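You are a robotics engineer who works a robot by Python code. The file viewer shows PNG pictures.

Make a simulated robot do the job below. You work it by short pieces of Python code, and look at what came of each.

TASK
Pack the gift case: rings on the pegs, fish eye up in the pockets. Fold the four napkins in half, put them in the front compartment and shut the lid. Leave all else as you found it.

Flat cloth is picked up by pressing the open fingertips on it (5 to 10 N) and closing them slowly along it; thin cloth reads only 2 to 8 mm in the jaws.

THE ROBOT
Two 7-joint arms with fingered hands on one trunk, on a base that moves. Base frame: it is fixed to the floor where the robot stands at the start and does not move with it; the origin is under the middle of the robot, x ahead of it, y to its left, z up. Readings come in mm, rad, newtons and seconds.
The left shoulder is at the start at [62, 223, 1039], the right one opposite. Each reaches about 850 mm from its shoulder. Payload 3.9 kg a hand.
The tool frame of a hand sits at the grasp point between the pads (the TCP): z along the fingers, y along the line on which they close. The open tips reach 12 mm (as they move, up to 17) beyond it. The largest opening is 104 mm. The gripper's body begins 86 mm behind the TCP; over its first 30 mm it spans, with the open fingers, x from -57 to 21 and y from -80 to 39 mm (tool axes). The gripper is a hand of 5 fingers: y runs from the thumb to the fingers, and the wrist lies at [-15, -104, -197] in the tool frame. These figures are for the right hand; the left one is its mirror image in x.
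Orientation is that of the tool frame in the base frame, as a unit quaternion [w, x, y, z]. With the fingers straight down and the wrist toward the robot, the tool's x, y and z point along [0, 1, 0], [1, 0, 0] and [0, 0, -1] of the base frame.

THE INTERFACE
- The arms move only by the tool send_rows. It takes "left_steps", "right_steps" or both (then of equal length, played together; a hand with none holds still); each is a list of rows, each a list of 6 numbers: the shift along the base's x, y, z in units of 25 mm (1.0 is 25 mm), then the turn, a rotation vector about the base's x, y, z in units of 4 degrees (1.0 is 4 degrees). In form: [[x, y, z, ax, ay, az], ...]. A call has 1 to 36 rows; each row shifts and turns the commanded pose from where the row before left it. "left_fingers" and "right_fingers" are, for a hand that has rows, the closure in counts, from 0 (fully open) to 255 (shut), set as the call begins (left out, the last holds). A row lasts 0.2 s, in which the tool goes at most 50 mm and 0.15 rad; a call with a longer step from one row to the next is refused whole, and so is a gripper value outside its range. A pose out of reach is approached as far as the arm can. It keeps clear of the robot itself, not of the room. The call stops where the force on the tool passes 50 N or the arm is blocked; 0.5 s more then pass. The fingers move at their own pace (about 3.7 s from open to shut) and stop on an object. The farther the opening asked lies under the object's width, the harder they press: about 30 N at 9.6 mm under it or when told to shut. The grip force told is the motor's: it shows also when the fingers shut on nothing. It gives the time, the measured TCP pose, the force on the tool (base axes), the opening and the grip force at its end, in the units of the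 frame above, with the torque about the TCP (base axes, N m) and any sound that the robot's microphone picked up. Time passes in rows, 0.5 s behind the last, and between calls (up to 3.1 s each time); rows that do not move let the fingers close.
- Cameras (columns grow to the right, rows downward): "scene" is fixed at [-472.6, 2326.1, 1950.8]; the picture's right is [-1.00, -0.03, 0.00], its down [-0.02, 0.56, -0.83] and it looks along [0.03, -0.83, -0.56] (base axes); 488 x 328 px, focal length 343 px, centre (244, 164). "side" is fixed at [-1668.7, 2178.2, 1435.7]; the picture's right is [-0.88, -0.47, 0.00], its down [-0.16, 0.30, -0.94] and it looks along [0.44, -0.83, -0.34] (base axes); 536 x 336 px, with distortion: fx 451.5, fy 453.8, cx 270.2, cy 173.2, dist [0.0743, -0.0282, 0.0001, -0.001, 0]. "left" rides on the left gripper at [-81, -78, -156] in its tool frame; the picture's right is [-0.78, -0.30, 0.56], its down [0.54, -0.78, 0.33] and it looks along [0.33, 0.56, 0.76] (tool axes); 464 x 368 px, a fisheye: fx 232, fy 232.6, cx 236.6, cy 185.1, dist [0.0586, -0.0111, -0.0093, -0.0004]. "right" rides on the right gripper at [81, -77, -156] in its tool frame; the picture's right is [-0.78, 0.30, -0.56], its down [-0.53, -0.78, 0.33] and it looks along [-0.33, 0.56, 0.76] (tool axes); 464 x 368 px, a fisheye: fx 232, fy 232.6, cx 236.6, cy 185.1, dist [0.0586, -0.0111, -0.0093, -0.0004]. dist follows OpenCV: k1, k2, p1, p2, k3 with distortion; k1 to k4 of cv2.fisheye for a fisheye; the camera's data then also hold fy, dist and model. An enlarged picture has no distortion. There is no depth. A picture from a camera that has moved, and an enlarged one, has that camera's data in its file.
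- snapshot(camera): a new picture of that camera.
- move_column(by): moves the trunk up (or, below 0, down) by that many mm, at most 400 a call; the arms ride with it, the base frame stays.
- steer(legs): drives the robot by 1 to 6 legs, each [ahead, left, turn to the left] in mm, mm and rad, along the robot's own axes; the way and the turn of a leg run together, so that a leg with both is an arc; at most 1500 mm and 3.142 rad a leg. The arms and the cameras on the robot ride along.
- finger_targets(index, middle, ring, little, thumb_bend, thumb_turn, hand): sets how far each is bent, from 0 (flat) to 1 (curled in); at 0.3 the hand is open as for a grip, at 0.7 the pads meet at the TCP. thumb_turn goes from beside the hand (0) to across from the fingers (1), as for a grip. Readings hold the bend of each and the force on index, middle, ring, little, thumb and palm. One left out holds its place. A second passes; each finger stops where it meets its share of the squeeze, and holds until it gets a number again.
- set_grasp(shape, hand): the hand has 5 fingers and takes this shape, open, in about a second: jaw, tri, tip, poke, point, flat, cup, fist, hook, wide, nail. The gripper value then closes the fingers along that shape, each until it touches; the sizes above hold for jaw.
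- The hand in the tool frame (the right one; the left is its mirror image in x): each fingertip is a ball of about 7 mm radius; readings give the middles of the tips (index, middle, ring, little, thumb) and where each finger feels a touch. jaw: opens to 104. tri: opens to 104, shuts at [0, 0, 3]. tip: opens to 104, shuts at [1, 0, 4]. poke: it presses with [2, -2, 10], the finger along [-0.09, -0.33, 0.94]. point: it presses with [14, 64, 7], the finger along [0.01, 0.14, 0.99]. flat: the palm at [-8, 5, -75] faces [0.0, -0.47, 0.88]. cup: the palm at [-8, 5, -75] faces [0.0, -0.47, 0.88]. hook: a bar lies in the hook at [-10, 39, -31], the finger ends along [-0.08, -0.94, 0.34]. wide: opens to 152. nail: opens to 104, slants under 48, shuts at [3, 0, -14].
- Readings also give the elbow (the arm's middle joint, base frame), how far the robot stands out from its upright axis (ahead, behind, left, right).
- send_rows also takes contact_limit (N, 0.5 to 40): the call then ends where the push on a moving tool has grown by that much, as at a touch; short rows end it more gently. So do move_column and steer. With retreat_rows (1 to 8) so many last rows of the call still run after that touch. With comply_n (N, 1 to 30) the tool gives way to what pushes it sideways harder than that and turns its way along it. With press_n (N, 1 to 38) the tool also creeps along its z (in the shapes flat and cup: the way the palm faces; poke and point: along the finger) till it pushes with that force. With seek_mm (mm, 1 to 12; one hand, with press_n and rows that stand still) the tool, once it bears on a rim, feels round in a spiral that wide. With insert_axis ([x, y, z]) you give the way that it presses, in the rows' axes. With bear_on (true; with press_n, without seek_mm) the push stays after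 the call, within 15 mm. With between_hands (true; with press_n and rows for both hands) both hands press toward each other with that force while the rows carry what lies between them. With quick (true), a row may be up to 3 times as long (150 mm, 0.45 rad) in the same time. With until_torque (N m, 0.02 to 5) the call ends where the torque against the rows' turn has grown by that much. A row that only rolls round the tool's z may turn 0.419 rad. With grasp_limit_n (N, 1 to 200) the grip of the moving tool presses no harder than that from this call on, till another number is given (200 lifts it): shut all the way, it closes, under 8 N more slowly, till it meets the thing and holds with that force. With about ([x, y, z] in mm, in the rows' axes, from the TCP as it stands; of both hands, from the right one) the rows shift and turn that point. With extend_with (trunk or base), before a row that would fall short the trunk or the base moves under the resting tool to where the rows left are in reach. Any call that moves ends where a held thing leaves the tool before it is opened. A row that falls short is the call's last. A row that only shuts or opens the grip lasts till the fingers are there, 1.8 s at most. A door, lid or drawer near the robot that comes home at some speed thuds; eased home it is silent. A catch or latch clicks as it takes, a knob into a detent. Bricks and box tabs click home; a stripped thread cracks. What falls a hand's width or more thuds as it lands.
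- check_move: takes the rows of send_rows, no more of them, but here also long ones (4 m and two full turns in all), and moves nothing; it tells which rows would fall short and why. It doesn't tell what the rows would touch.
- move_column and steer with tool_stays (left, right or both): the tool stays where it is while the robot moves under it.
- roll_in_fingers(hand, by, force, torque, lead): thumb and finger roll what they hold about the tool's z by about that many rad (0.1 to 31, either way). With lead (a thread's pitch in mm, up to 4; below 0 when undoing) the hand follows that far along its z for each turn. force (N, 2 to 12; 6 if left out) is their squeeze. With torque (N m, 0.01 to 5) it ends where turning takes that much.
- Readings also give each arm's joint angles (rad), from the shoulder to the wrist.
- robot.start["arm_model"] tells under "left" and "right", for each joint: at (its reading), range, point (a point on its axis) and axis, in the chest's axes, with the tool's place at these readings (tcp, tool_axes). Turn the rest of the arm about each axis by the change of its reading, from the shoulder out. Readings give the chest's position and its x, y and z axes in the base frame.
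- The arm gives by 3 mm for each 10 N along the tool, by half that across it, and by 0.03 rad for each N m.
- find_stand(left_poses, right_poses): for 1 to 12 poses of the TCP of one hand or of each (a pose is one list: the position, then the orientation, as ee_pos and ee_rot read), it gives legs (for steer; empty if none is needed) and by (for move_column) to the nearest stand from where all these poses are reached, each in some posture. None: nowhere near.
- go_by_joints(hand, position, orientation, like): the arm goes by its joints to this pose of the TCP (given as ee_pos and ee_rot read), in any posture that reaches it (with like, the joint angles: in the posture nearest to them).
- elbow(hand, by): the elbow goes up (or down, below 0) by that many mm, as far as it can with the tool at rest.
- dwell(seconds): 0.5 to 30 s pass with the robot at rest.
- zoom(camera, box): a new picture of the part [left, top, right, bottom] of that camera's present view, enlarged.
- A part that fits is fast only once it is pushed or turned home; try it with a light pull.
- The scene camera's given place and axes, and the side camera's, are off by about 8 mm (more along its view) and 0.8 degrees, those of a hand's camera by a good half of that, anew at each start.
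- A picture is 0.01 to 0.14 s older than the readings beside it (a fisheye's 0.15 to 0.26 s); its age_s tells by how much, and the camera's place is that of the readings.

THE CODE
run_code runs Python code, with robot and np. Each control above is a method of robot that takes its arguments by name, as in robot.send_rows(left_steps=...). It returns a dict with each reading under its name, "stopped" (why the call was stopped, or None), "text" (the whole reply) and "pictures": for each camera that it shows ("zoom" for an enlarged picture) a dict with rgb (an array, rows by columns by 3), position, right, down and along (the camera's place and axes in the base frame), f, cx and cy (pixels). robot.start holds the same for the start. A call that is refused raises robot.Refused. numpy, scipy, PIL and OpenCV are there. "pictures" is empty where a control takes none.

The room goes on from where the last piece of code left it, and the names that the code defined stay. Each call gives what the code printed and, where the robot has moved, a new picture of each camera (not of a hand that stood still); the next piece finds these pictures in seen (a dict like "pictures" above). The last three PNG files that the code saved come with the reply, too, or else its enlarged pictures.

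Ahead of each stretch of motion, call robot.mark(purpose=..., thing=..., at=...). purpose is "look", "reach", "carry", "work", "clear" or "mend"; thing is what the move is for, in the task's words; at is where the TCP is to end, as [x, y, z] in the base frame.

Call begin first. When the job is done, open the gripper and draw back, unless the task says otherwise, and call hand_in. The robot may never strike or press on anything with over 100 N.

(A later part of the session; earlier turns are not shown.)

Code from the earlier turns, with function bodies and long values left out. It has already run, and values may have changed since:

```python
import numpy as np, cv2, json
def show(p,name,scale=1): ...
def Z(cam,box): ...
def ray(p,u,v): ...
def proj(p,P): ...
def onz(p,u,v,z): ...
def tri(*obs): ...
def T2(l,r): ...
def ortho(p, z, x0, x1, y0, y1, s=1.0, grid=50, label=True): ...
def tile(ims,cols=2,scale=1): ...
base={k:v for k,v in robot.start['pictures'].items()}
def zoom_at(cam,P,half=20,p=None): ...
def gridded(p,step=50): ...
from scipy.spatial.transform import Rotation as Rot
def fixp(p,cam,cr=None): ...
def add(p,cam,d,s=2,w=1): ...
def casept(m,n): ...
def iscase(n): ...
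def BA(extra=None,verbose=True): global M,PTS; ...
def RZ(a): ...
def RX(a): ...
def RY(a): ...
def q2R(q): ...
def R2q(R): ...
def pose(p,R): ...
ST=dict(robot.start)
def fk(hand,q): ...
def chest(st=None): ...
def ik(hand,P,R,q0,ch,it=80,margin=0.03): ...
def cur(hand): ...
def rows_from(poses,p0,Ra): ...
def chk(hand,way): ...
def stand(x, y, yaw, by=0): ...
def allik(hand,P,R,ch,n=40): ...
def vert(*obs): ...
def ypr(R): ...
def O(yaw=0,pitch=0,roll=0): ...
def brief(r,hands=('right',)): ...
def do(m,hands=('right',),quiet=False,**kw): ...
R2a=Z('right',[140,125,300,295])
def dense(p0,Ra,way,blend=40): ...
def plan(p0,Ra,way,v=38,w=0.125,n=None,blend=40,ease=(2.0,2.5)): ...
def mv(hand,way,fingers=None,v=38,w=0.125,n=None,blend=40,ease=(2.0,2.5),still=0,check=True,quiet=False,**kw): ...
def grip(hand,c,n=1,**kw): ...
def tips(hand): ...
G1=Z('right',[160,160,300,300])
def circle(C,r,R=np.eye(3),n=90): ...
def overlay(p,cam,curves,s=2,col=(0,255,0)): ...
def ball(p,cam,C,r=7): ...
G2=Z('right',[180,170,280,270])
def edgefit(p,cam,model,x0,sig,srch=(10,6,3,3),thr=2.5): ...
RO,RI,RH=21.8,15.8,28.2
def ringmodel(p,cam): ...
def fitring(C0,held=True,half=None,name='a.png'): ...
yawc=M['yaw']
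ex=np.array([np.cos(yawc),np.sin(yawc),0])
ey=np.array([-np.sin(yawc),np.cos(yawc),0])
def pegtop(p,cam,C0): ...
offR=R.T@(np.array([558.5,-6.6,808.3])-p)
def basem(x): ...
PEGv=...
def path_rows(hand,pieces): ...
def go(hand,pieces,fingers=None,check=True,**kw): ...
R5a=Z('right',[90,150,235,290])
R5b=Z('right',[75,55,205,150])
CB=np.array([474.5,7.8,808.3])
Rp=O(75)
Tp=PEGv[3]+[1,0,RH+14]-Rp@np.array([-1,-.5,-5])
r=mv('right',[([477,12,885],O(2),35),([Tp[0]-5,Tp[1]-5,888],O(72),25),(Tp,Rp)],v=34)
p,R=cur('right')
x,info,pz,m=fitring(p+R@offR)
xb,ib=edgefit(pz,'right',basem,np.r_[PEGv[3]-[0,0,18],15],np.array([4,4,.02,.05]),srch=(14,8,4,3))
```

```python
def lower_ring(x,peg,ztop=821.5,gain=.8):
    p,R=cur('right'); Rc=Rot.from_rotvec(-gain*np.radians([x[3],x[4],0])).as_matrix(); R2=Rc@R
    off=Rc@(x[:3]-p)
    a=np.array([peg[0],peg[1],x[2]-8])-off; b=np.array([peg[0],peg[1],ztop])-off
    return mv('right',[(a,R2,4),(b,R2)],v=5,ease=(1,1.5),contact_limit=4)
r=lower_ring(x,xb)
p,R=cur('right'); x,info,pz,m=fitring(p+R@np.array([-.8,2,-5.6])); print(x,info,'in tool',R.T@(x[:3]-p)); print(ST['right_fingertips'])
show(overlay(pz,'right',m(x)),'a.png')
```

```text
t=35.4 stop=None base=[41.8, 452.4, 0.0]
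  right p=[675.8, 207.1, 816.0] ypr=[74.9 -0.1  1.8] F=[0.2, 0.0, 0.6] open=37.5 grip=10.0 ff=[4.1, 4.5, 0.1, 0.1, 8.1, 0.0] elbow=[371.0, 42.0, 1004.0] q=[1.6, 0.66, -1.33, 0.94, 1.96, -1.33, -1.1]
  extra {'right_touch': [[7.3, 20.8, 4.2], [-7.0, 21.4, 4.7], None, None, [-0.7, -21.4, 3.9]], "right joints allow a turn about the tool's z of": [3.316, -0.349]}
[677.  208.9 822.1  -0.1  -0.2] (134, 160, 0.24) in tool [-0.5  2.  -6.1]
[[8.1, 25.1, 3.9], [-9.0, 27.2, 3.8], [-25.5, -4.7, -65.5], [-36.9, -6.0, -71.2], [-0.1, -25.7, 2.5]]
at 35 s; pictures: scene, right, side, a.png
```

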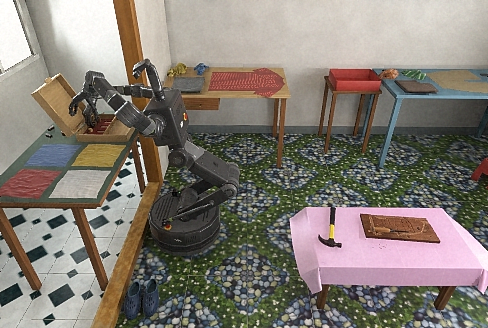

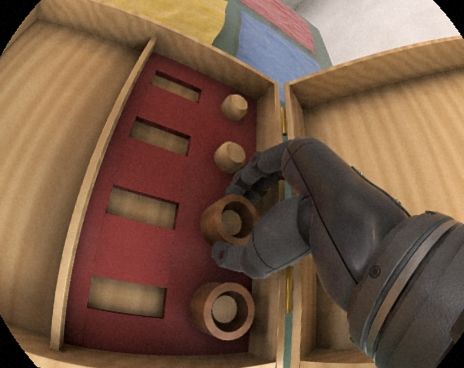

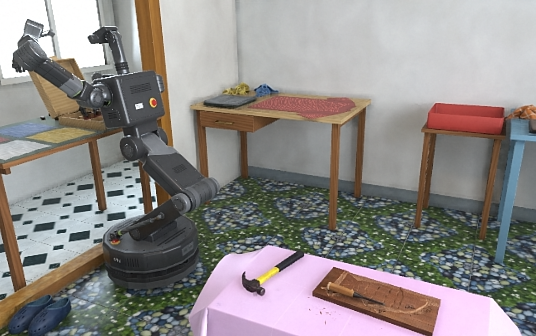

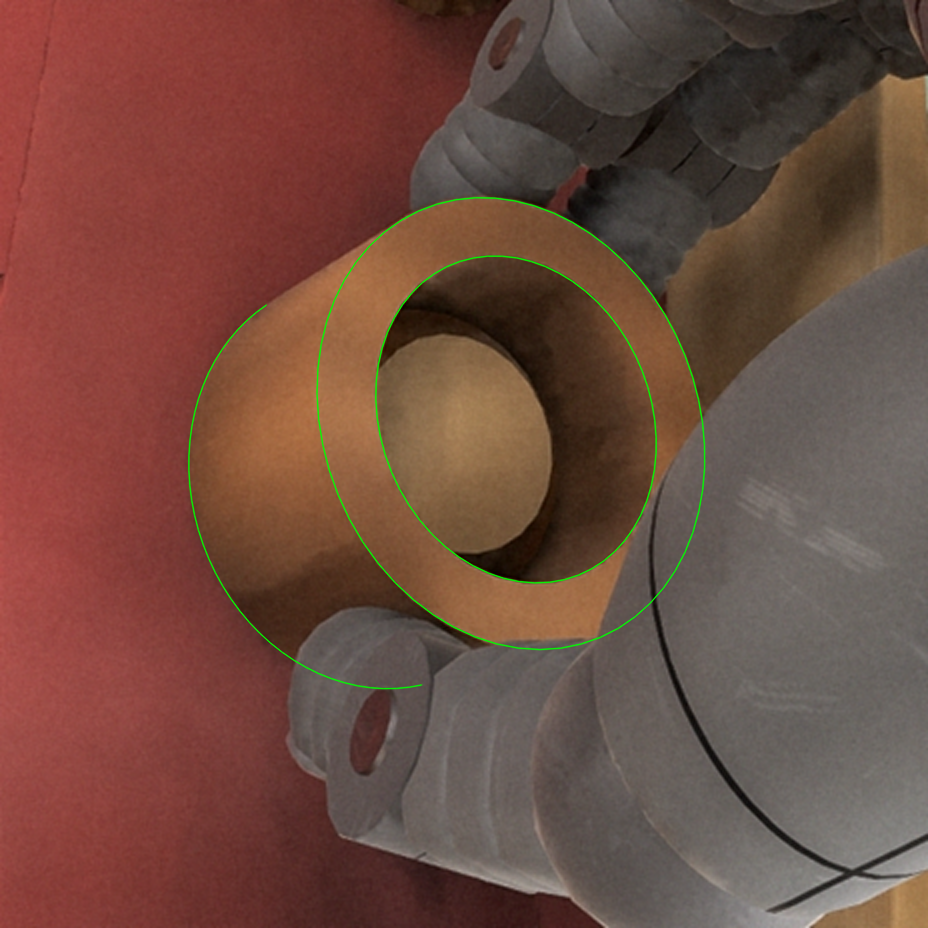

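```python
p,R=cur('right')
robot.mark(purpose='clear',thing='second ring',at=[668.,207.,870.])
r=go('right',[('hold',2),([(p+[0,1,25],R,10),(p+[-10,4,56],O(68))],dict(v=18,ease=(2,1)))],fingers=135)
robot.mark(purpose='reach',thing='lid',at=[876.,251.,1150.])
r=do('move_column',by=220,hands=('right','left'))
print(r['chest position'],r['chest axes'],r['trunk travel left (down, up)'],r['stands out'])
```

```text
t=38.2 stop=None base=[41.8, 452.4, 0.0]
  right p=[665.8, 211.6, 871.6] ypr=[68.2 -0.1  0.1] F=[0.2, -0.2, -0.1] open=48.8 grip=0.1 ff=[0.1, 0.0, 0.0, 0.0, 0.0, 0.0] elbow=[354.0, 17.0, 1029.0] q=[1.69, 0.75, -1.35, 1.14, 1.92, -1.28, -0.85]
  extra {"right joints allow a turn about the tool's z of": [3.491, -0.698]}
t=41.5 stop=None base=[41.9, 452.4, 0.0]
  right p=[666.5, 211.5, 1091.1] ypr=[68.3  0.1 -0.1] F=[-0.1, -0.1, 0.3] open=48.8 grip=0.0 ff=[0.0, 0.0, 0.1, 0.0, 0.1, 0.0] elbow=[347.0, 101.0, 1211.0] q=[1.32, 0.43, -0.66, 0.74, 1.36, -1.56, -1.03]
  left p=[432.0, 715.9, 1366.1] ypr=[ 0.  -0.  -0.2] F=[0.0, 0.2, 0.6] open=103.5 grip=0.0 ff=[0.1, 0.1, 0.0, 0.0, 0.0, 0.0] elbow=[80.0, 900.0, 1507.0] q=[-0.05, 2.34, 0.61, 1.88, 2.07, -1.19, 0.7]
[12.3, 450.4, 1271.4] [[1.0, -0.0017, -0.0018], [0.0017, 1.0, -0.0003], [0.0018, 0.0003, 1.0]] [-386.0, 6.0] [690.0, 300.0, 530.0, 420.0]
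at 41 s; pictures: scene, right, left, side
```

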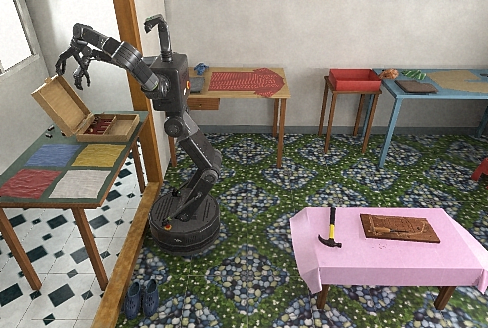

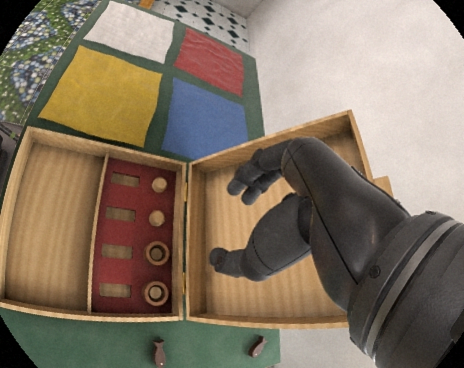

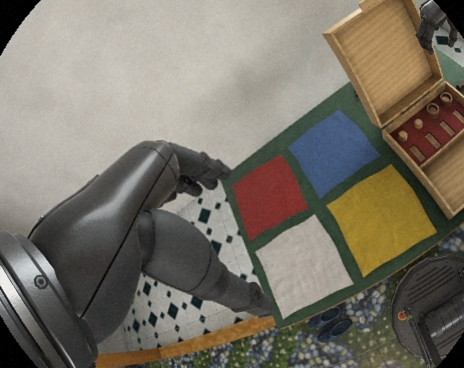

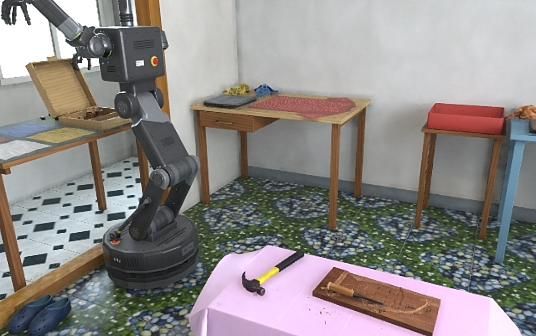

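```python
CAMT=np.array([81,-77,-156.])
def toolray(p,u,v):
    # ray in tool frame of the right hand, via the start pose
    q=fixp(p,'right'); o,d=ray(q,u,v); Rn=np.stack([p['right'],p['down'],p['along']],1)
    b0=base['right']; Rb=np.stack([b0['right'],b0['down'],b0['along']],1); Rt=q2R(robot.start['right_ee_rot'])
    T=Rt.T@Rb@Rn.T
    return T@(o-p['position'])+Rt.T@(b0['position']-np.array(robot.start['right_ee_pos'])),T@d
def onx(p,u,v,x): o,d=toolray(p,u/2,v/2); return o+d*(x-o[0])/d[0]
print('DIP open36',onx(G2,515,83,15),'63',onx(G1,533,57,15),'104',onx(R2a,611,205,14),'PIP104',onx(R2a,671,175,16))
print('thumb IP 36',onx(G2,378,777,10),'63',onx(G1,387,670,10),'104',onx(R2a,437,790,10))
TB=Z('right',[345,150,425,230]); show(TB,'a.png',2)
SB=Z('scene',[35,65,70,90]); show(SB,'b.png',2)
HG=np.array([M['cx']+1.5,M['cy'],0])+ex*(M['L']+M['hx'])+ey*M['W']/2+[0,0,M['tz']+M['H']]
print('hinge mid',HG)
def lidpt(th,r,n,dy=0):
    t=np.radians(th); return HG+ex*(-r*np.cos(t)+n*np.sin(t))+np.array([0,0,1])*(r*np.sin(t)+n*np.cos(t))+ey*dy
YC=np.degrees(yawc)
def hookpose(th,phi,r,n,w):
    R=O(YC,phi); return lidpt(th,r,n)-R@np.array([0,w/2+7,4]),R
def pinchpose(th,phi,r=354,n=4):
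    R=O(YC,phi); return lidpt(th,r,n)-R@np.array([0,0,3]),R
TH0=np.degrees(M['th'])
way=[hookpose(TH0,40,378,-70,49),hookpose(TH0,42,376,24,49),hookpose(TH0,42,352,24,49),hookpose(105,28,352,18,49),hookpose(92,15,353,13,30),pinchpose(70,25),pinchpose(45,42),pinchpose(20,52),pinchpose(0,60)]
q=np.array(ST['right_joint angles'])
for P,R in way:
    q,e,pts=ik('right',P,R,q,chest()); print(P,round(e),q.round(2).tolist(),pts[3].round(),round(np.linalg.norm(pts[5]-pts[1])))
print(chk('right',way))
```

```text
DIP open36 [15.  35.6 -3.7] 63 [15.  47.9 -5.6] 104 [ 14.   52.4 -11.6] PIP104 [ 16.   45.  -34.2]
thumb IP 36 [ 10.  -37.  -17.3] 63 [ 10.  -45.7 -18.5] 104 [ 10.  -52.6 -17.2]
hinge mid [727.2 245.4 830.6]
[ 797.8  247.4 1185.3] 0 [1.07, 0.31, -0.52, 1.22, 0.2, -0.81, 0.44] [ 336.  135. 1135.] 540
[ 882.6  249.9 1142.6] 0 [1.32, 0.11, -0.57, 0.42, 0.27, -0.31, 0.32] [ 372.  202. 1205.] 624
[ 872.4  249.6 1120.9] 0 [1.22, 0.14, -0.55, 0.56, 0.18, -0.34, 0.4] [ 363.  191. 1176.] 616
[ 805.9  247.7 1154.7] 0 [1.18, 0.27, -0.57, 1.01, 0.35, -0.92, 0.35] [ 352.  148. 1166.] 570
[ 730.2  245.5 1181.1] 0 [1.2, 0.34, -0.55, 1.26, 0.47, -1.36, 0.36] [ 349.  125. 1175.] 532
[ 608.6  241.9 1167.3] 0 [0.85, 0.56, -0.47, 1.98, 0.39, -1.48, 0.58] [ 275.   58. 1100.] 381
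[ 477.8  238.  1086. ] 0 [0.1, 0.76, -0.38, 2.48, -0.17, -1.11, 0.88] [  94.    7. 1032.] 243
[393.6 235.5 957.3] 0 [-0.61, 0.39, -0.18, 2.28, -1.28, -0.35, 1.48] [-108.  105. 1012.] 302
[370.7 234.9 836.1] 0 [-0.49, 0.49, -0.46, 1.73, -2.19, -0.8, 2.47] [ -72.   80. 1005.] 439
every row is in reach
right fingertips at the last pose, as now bent (base frame): [[389.0, 244.0, 863.0], [390.0, 226.0, 863.0], [319.0, 208.0, 859.0], [314.0, 196.0, 861.0], [357.0, 234.0, 808.0]]
at 41 s; pictures: scene, side, a.png, b.png
```

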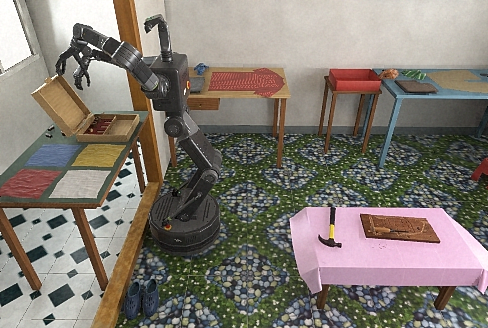

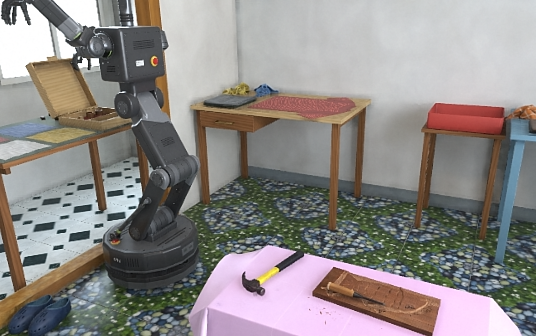

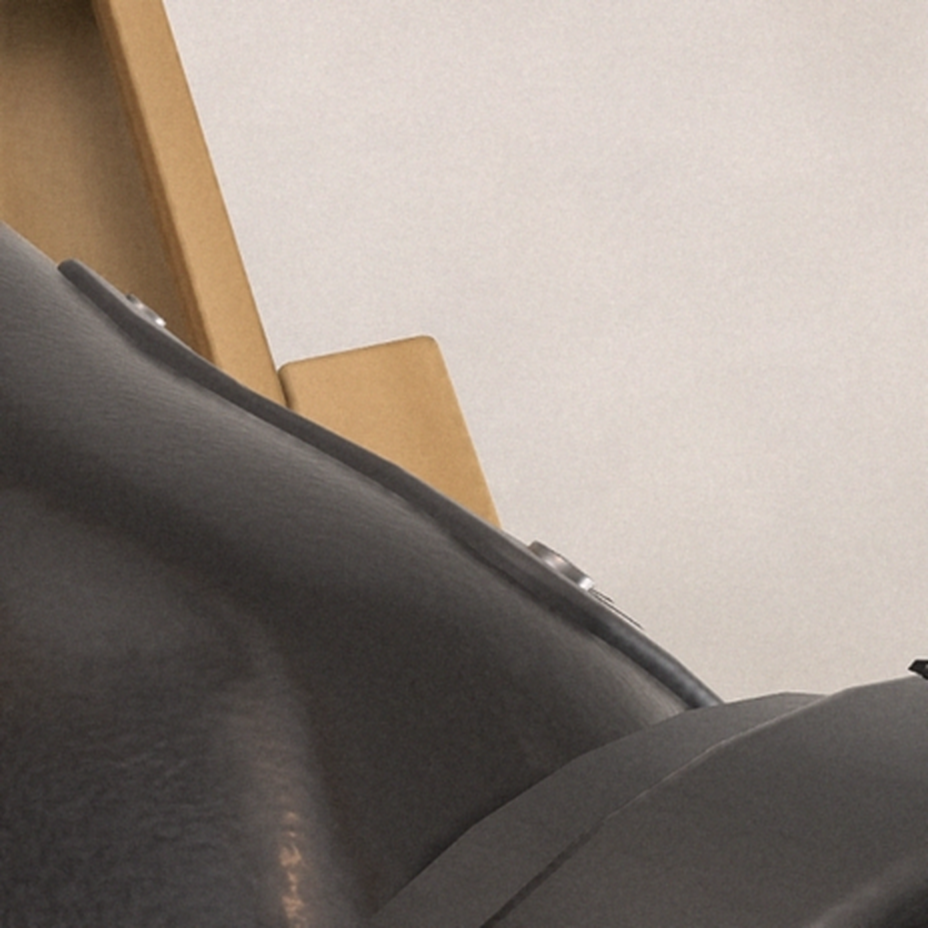

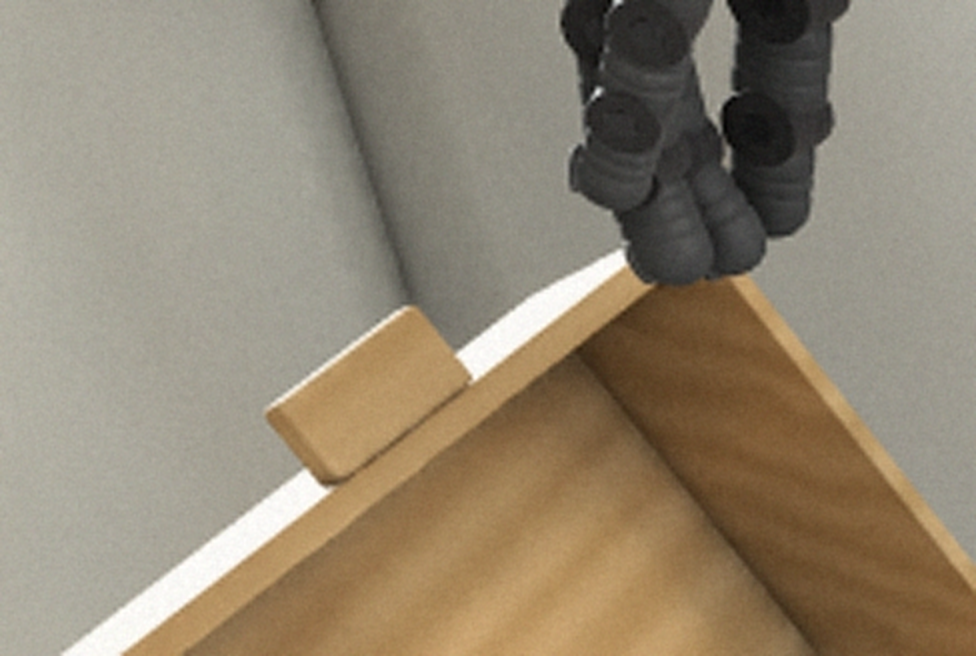

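```python
def phi_of(th): return float(np.interp(th,[0,20,45,70,92],[72,73,62,38,15]))
way=[hookpose(TH0,40,380,-60,49),hookpose(TH0,42,377,19,49),hookpose(TH0,42,353,19,49),hookpose(105,28,353,16,49),hookpose(92,15,353,13,30)]+[pinchpose(t,phi_of(t),355) for t in range(85,-1,-5)]
print(chk('right',way).split('\n')[0])
r=mv('right',[hookpose(TH0,40,382,-70,49)+(40,),hookpose(TH0,42,380,-15,49)],v=30)
a1=zoom_at('right',lidpt(TH0,350,3),60,None)
tabc=[np.array([lidpt(TH0,r_,2,y_) for r_,y_ in [(340,34),(362.5,34),(362.5,-34),(340,-34)]]),np.array([lidpt(TH0,340,0,y_) for y_ in (-100,0,100)])]
show(overlay(a1,'right',tabc),'a.png'); show(Z('scene',[25,55,85,95]),'b.png',2)
```

```text
every row is in reach
t=45.8 stop=None base=[41.8, 452.4, 0.0]
  right p=[848.0, 247.9, 1163.6] ypr=[ 1.5 41.6  0.5] F=[-0.3, -0.1, -0.6] open=49.0 grip=0.1 ff=[0.0, 0.0, 0.1, 0.0, 0.0, 0.0] elbow=[352.0, 166.0, 1159.0] q=[1.16, 0.22, -0.51, 0.87, 0.2, -0.57, 0.38]
  extra {"right joints allow a turn about the tool's z of": [1.047, -0.349]}
at 46 s; pictures: scene, right, side, a.png, b.png
```

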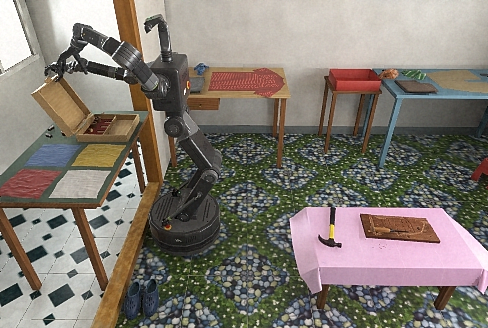

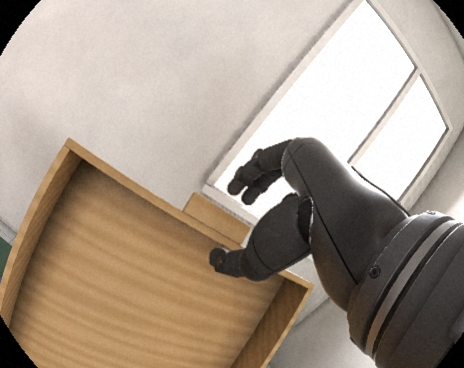

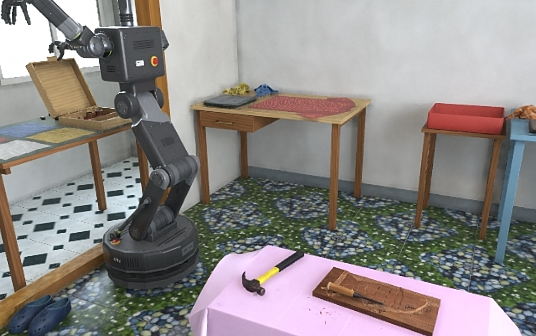

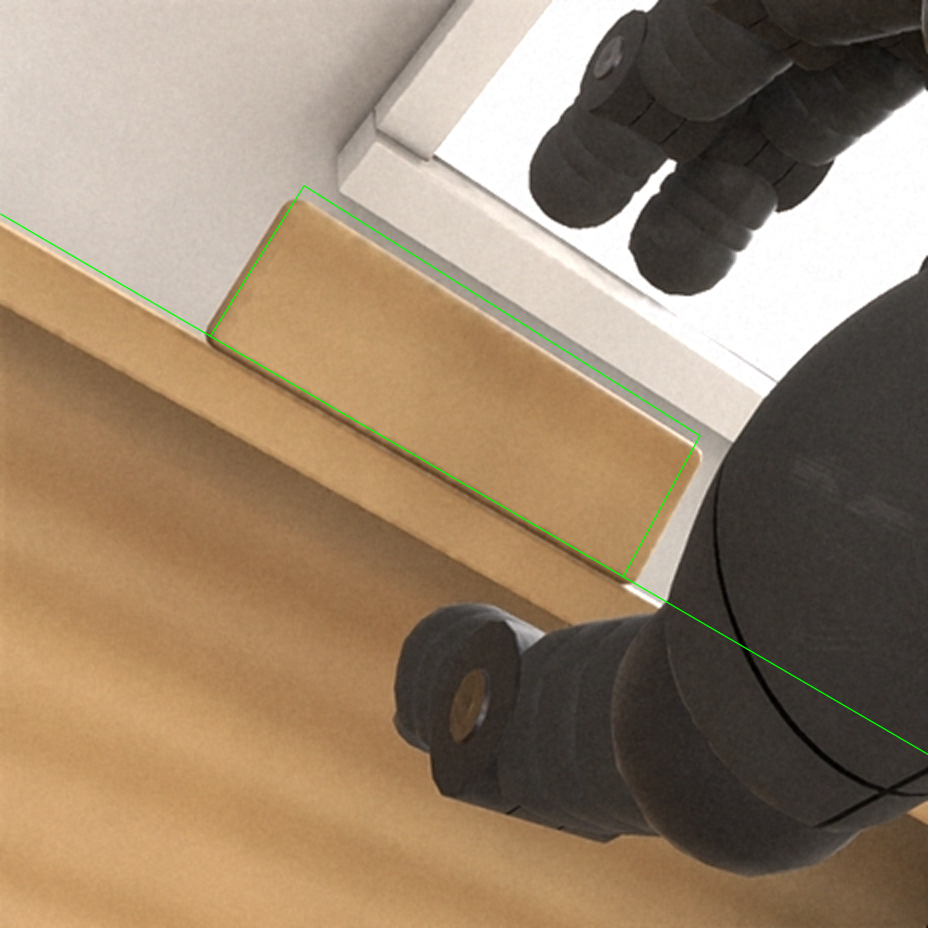

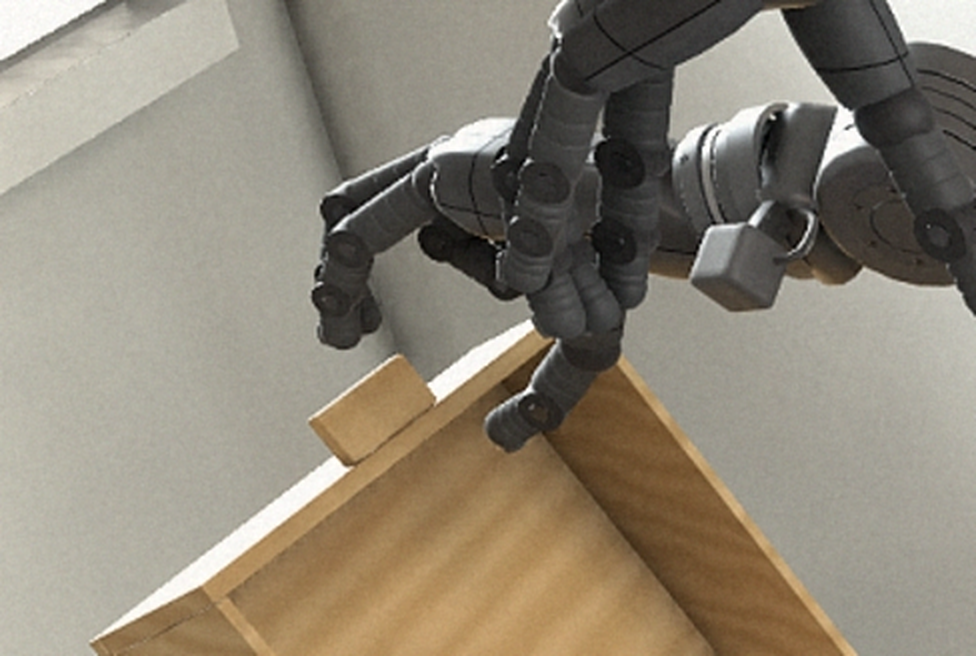

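```python
robot.mark(purpose='work',thing='lid (swing it forward to reach the pieces behind it)',at=[float(v) for v in pinchpose(0,72,353)[0]])
r=mv('right',[hookpose(TH0,42,375,18,49)+(12,),hookpose(TH0,42,350.5,18,49)+(5,),hookpose(111,37,350.5,16,49)],v=9,contact_limit=12,still=2)
show(Z('scene',[25,55,85,95]),'b.png',2)
```

```text
t=50.1 stop=None base=[41.8, 452.4, 0.0]
  right p=[840.8, 249.4, 1137.7] ypr=[ 1.5 37.3  0.2] F=[2.9, -0.3, 2.3] open=49.0 grip=0.0 ff=[4.1, 0.1, 0.1, 0.0, 0.1, 0.0] elbow=[350.0, 164.0, 1156.0] q=[1.15, 0.22, -0.55, 0.87, 0.23, -0.63, 0.39]
  extra {'left_mean force': [0.32, 0.13, 0.32], 'right_mean force': [2.73, -0.32, 2.18], 'right_touch': [[9.9, 33.5, -10.3], None, None, None, None], "right joints allow a turn about the tool's z of": [1.047, -0.349]}
at 50 s; pictures: scene, right, side, b.png
```

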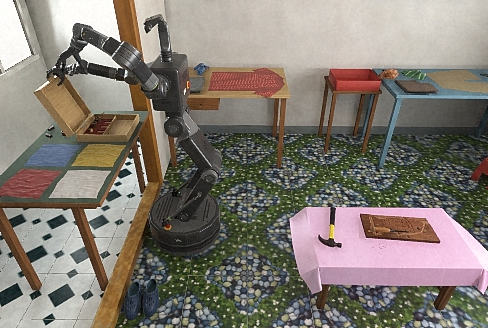

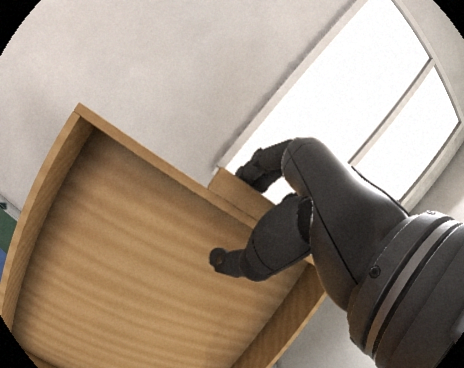

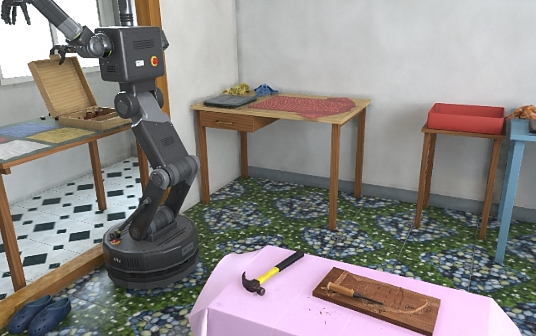

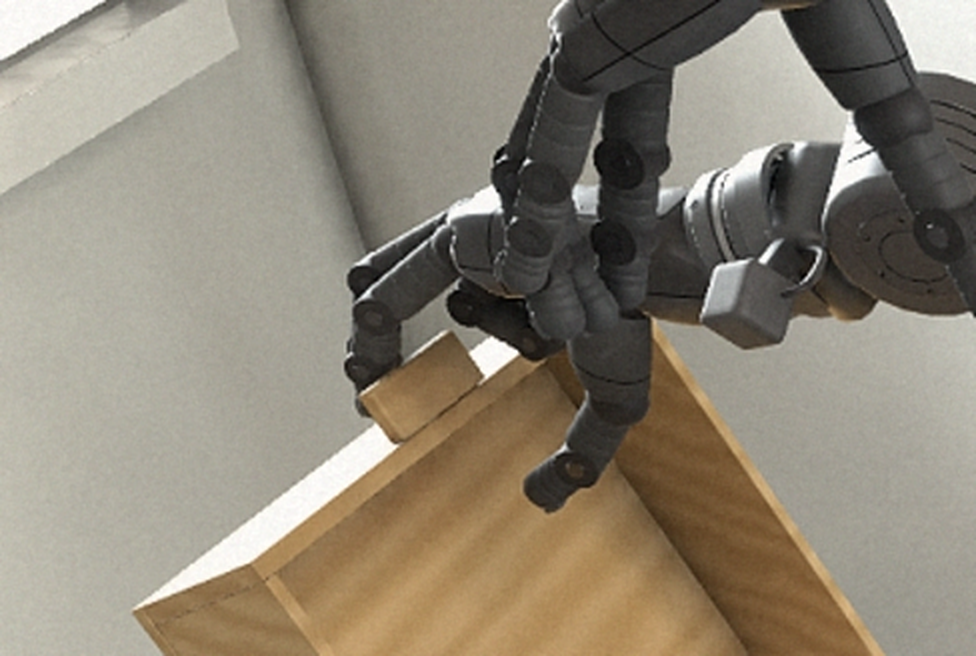

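```python
r=mv('right',[hookpose(t,float(np.interp(t,[92,111],[15,37])),351,float(np.interp(t,[92,111],[13,16])),49) for t in (107,103,99,95,92)],v=16,ease=(2,1.5),still=0)
r=go('right',[([pinchpose(88.6,17,352.5)],dict(n=7,ease=(.5,.5))),('hold',3)],fingers=255,grasp_limit_n=8)
print(ST['right_fingertips'])
show(Z('scene',[40,50,100,90]),'b.png',2); show(Z('right',[180,170,290,280]),'a.png',2)
```

```text
t=52.6 stop=None base=[41.8, 452.4, 0.0]
  right p=[720.3, 245.1, 1175.7] ypr=[ 1.7 14.9 -0.3] F=[0.5, 0.0, -0.3] open=49.0 grip=0.0 ff=[0.6, 0.1, 0.0, 0.0, 0.1, 0.0] elbow=[343.0, 123.0, 1166.0] q=[1.17, 0.35, -0.52, 1.32, 0.46, -1.4, 0.36]
  extra {'right_touch': [[8.8, 24.9, 1.6], None, None, None, None], "right joints allow a turn about the tool's z of": [1.571, -1.222]}
t=55.2 stop=None base=[41.8, 452.4, 0.0]
  right p=[722.1, 244.5, 1185.8] ypr=[ 1.8 16.8 -0. ] F=[0.6, 0.1, -0.1] open=21.8 grip=6.9 ff=[0.3, 0.6, 0.0, 0.0, 0.1, 0.0] elbow=[342.0, 121.0, 1166.0] q=[1.17, 0.36, -0.51, 1.34, 0.45, -1.38, 0.36]
  extra {'left_mean force': [0.36, 0.19, 0.34], 'right_mean force': [0.42, 0.09, -0.25], 'right_touch': [None, [-8.5, 24.8, 1.4], None, None, None], "right joints allow a turn about the tool's z of": [1.571, -1.396]}
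[[8.0, 31.7, 4.2], [-8.7, 30.8, 4.8], [-25.1, -7.1, -56.3], [-36.7, -8.5, -62.4], [0.0, -5.1, 2.9]]
at 56 s; pictures: scene, right, side, b.png, a.png
```

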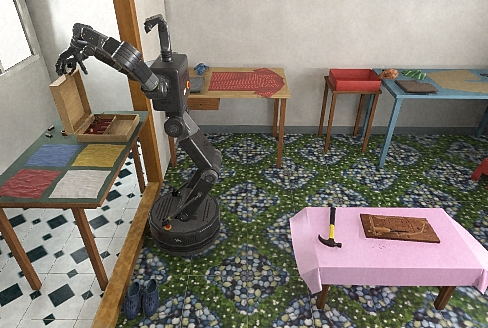

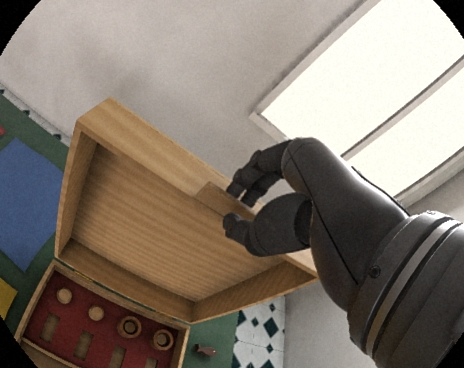

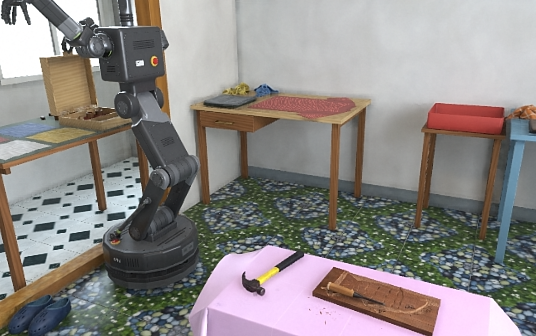

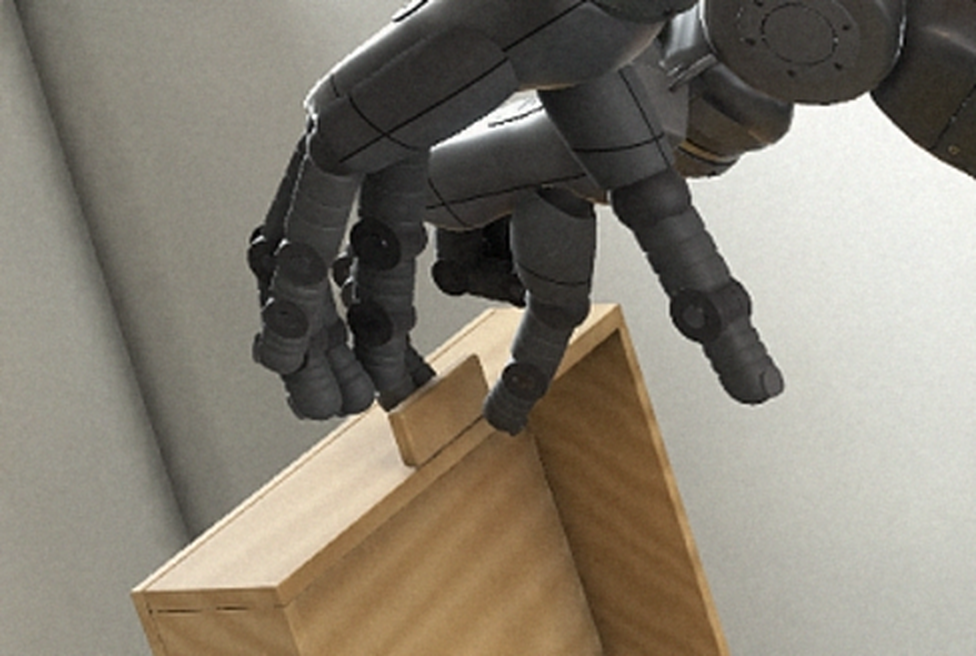

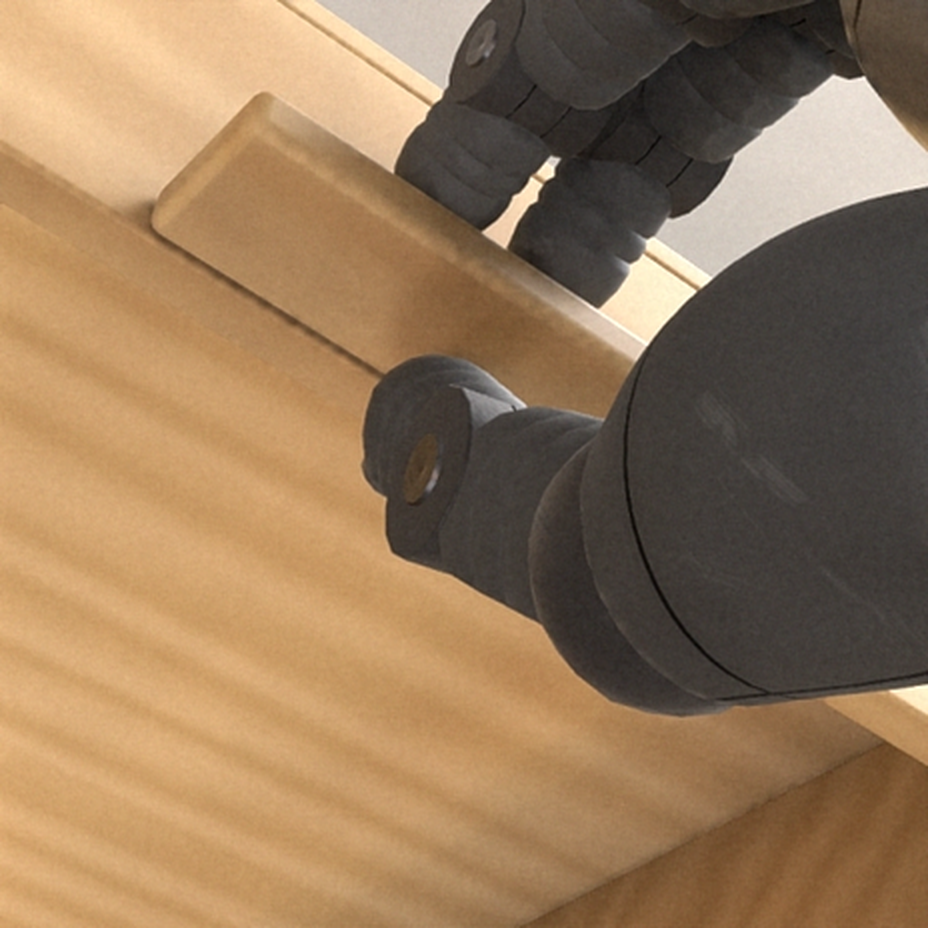

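```python
def thumbpose(th,phi,r,ty=-5.1,n=-5.0):
    R=O(YC,phi); return lidpt(th,r,n)-R@np.array([0,ty,3]),R
way=[thumbpose(t,ph,r_) for t,ph,r_ in [(87.5,16,345.5),(84,18,345.5),(80,22,346),(75,27,346),(70,32,346.5),(65,37,347),(60,43,347)]]
r=mv('right',way,v=13,still=2,ease=(2,2))
print(ST['right_fingertips'])
show(Z('scene',[55,50,125,100]),'b.png',2); show(Z('right',[180,170,290,280]),'a.png',2)
```

```text
t=60.1 stop=None base=[41.8, 452.4, 0.0]
  right p=[550.2, 239.8, 1135.4] ypr=[ 2.  43.2 -0.3] F=[-1.8, -0.4, -0.3] open=14.0 grip=7.8 ff=[1.4, 2.4, 0.0, 0.0, 4.9, 0.1] elbow=[172.0, 35.0, 1035.0] q=[0.41, 0.65, -0.39, 2.29, 0.01, -1.15, 0.72]
  extra {'left_mean force': [0.24, 0.26, 0.32], 'right_mean force': [-1.08, 0.07, -0.56], 'right_touch': [[7.8, 16.3, 1.5], [-9.4, 17.2, 1.3], None, None, [1.1, 10.0, 1.9]], "right joints allow a turn about the tool's z of": [1.745, -5.061]}
[[7.7, 23.4, 4.1], [-9.2, 23.3, 2.8], [-24.8, -3.8, -65.6], [-37.3, -6.1, -70.7], [1.4, 5.7, 1.6]]
at 60 s; pictures: scene, right, side, b.png, a.png
```

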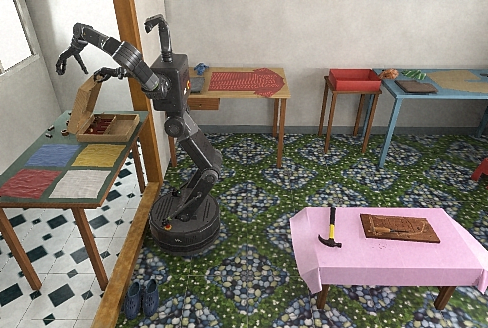

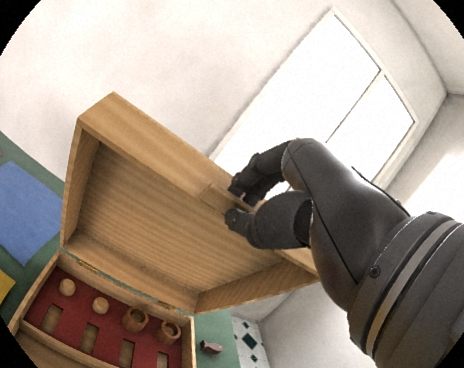

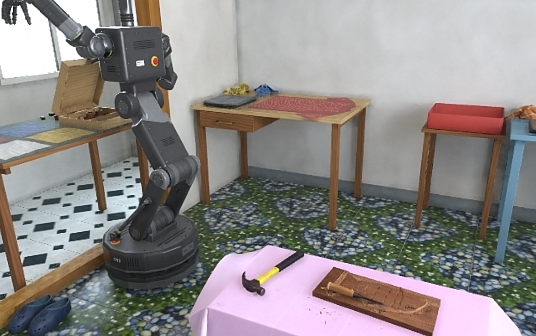

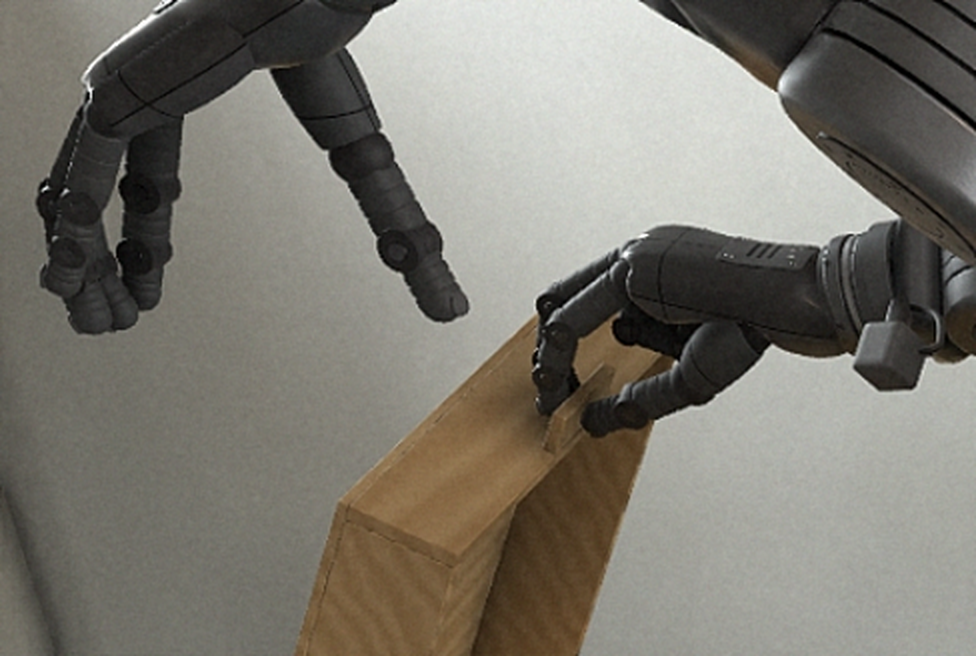

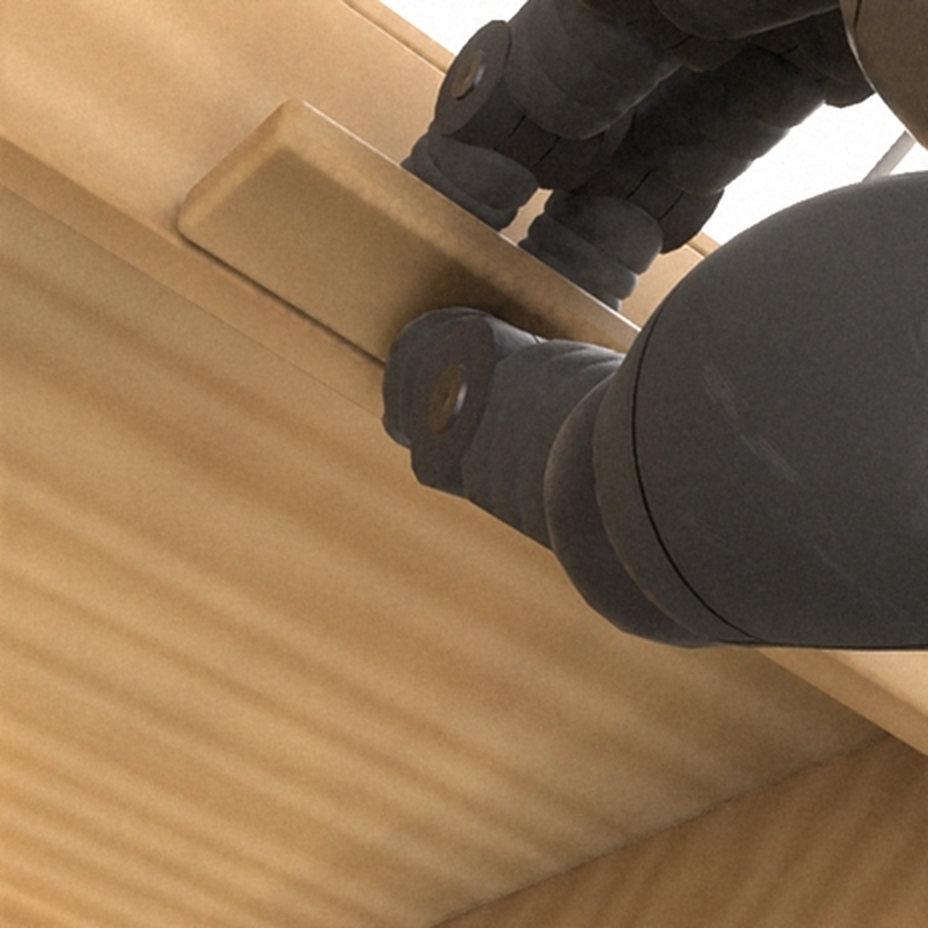

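```python
def pinch2(th,phi,r=352,ty=14.3,n=4):
    R=O(YC,phi); return lidpt(th,r,n)-R@np.array([0,ty,2.8]),R
def phi_of(th): return float(np.interp(th,[0,20,45,61,92],[76,75,62,43,15]))
r=go('right',[([pinch2(t,phi_of(t)) for t in range(57,5,-4)]+[pinch2(4,76)],dict(v=22,w=.07,ease=(2,3)))])
r=mv('right',[pinch2(-0.2,76)],v=4,ease=(1,2),contact_limit=4,still=2)
print(r['text'][-400:])
show(Z('scene',[85,100,160,150]),'b.png',2); show(Z('right',[150,140,310,300]),'a.png',2)
```

```text
t=64.9 stop=None base=[41.8, 452.4, 0.0]
  right p=[369.5, 235.1, 844.8] ypr=[ 0.8 75.9  1.2] F=[-2.4, -1.9, -1.2] open=12.5 grip=8.2 ff=[3.1, 1.5, 0.0, 0.0, 5.3, 0.0] elbow=[8.0, 48.0, 1000.0] q=[-0.2, 0.62, -0.91, 1.48, -2.1, -1.34, 2.52]
  extra {'right_touch': [[8.7, 20.9, 8.5], [-9.7, 17.3, 5.0], None, None, [0.9, 8.7, -0.6]], "right joints allow a turn about the tool's z of": [0.873, -2.793]}
t=67.3 stop=stopped in row 9 (right hand): the force on the tool changed by as much as was asked; the commanded pose now lies on the row's line, as far along as the tool got base=[41.9, 452.4, 0.0]
  right p=[368.0, 235.2, 823.0] ypr=[ 1.7 76.9  0.2] F=[-1.6, -2.3, -1.1] open=13.0 grip=8.3 ff=[4.4, 2.7, 0.0, 0.1, 5.0, 0.0] elbow=[15.0, 62.0, 990.0] q=[-0.17, 0.57, -0.93, 1.36, -2.13, -1.4, 2.58]
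  extra {'right_touch': [[8.3, 20.9, 7.8], [-9.1, 19.9, 5.3], None, None, [1.5, 10.2, 0.5]], "right joints allow a turn about the tool's z of": [0.873, -2.618], 'stopped in row 9 (right hand)': "the force on the tool changed by as much as was asked; the commanded pose now lies on the row's line, as far along as the tool got"}
runk travel left (down, up): [-386.0, 6.0]
robot x, y, heading: [41.9, 452.4, 0.0]
stands out: [460.0, 310.0, 530.0, 470.0]
chest position: [9.3, 450.0, 1271.3]
chest axes: [[1.0, -0.0016, 0.0006], [0.0016, 1.0, 0.0], [-0.0006, 0.0, 1.0]]
stopped in row 9 (right hand): the force on the tool changed by as much as was asked; the commanded pose now lies on the row's line, as far along as the tool got
at 67 s; pictures: scene, right, side, b.png, a.png
```

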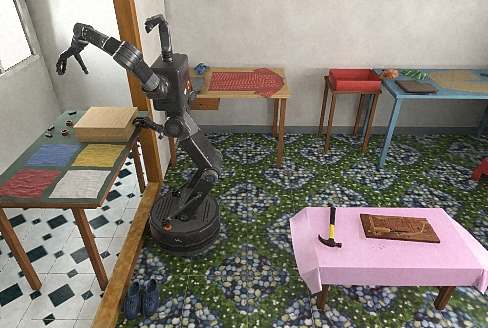

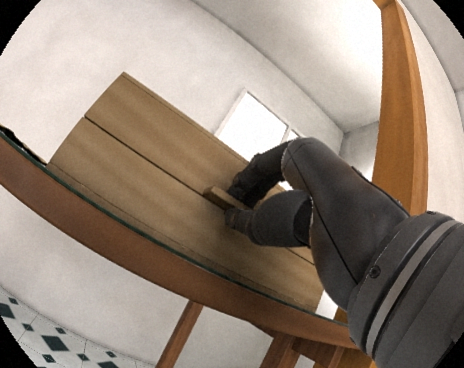

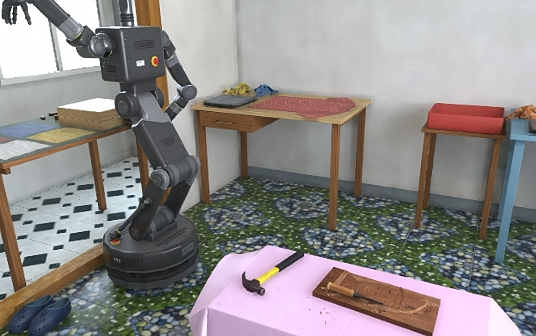

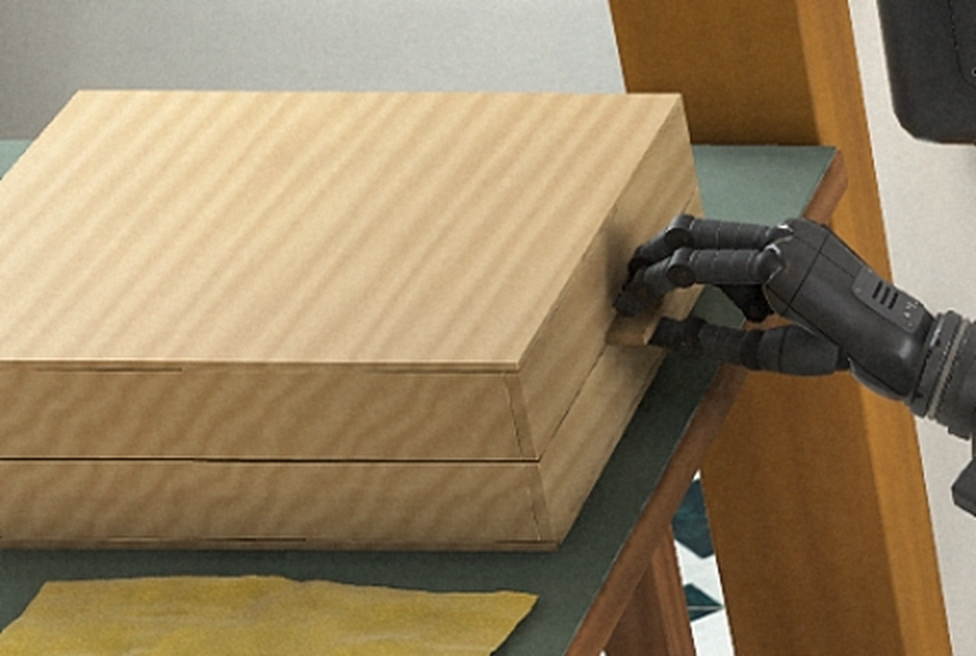

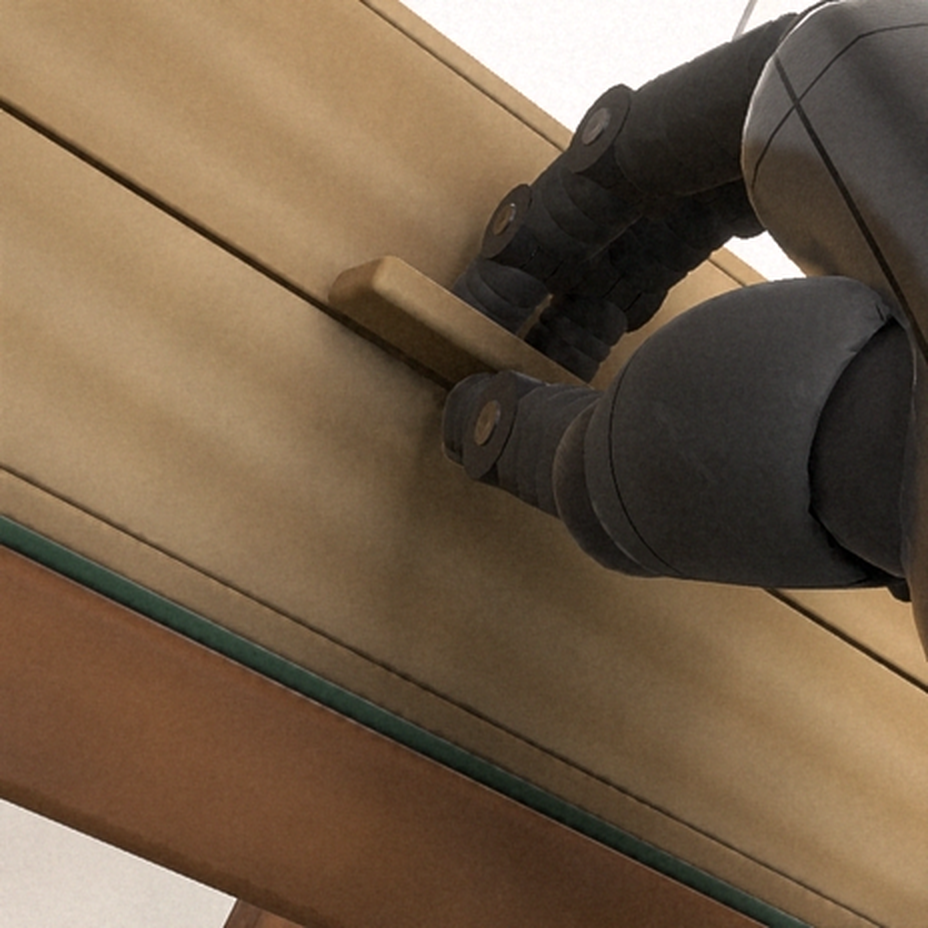

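```python
S6=Z('scene',[40,100,100,145]); show(S6,'a.png',2)
L6=Z('left',[330,50,420,140]); show(L6,'b.png',2)
show(tile([ortho(fixp(S6,'scene'),808,740,1040,-60,420,2,20),ortho(fixp(L6,'left'),808,740,1040,-60,420,2,20)],1),'c.png')
```

```text
at 67 s; pictures: a.png, b.png, c.png
```

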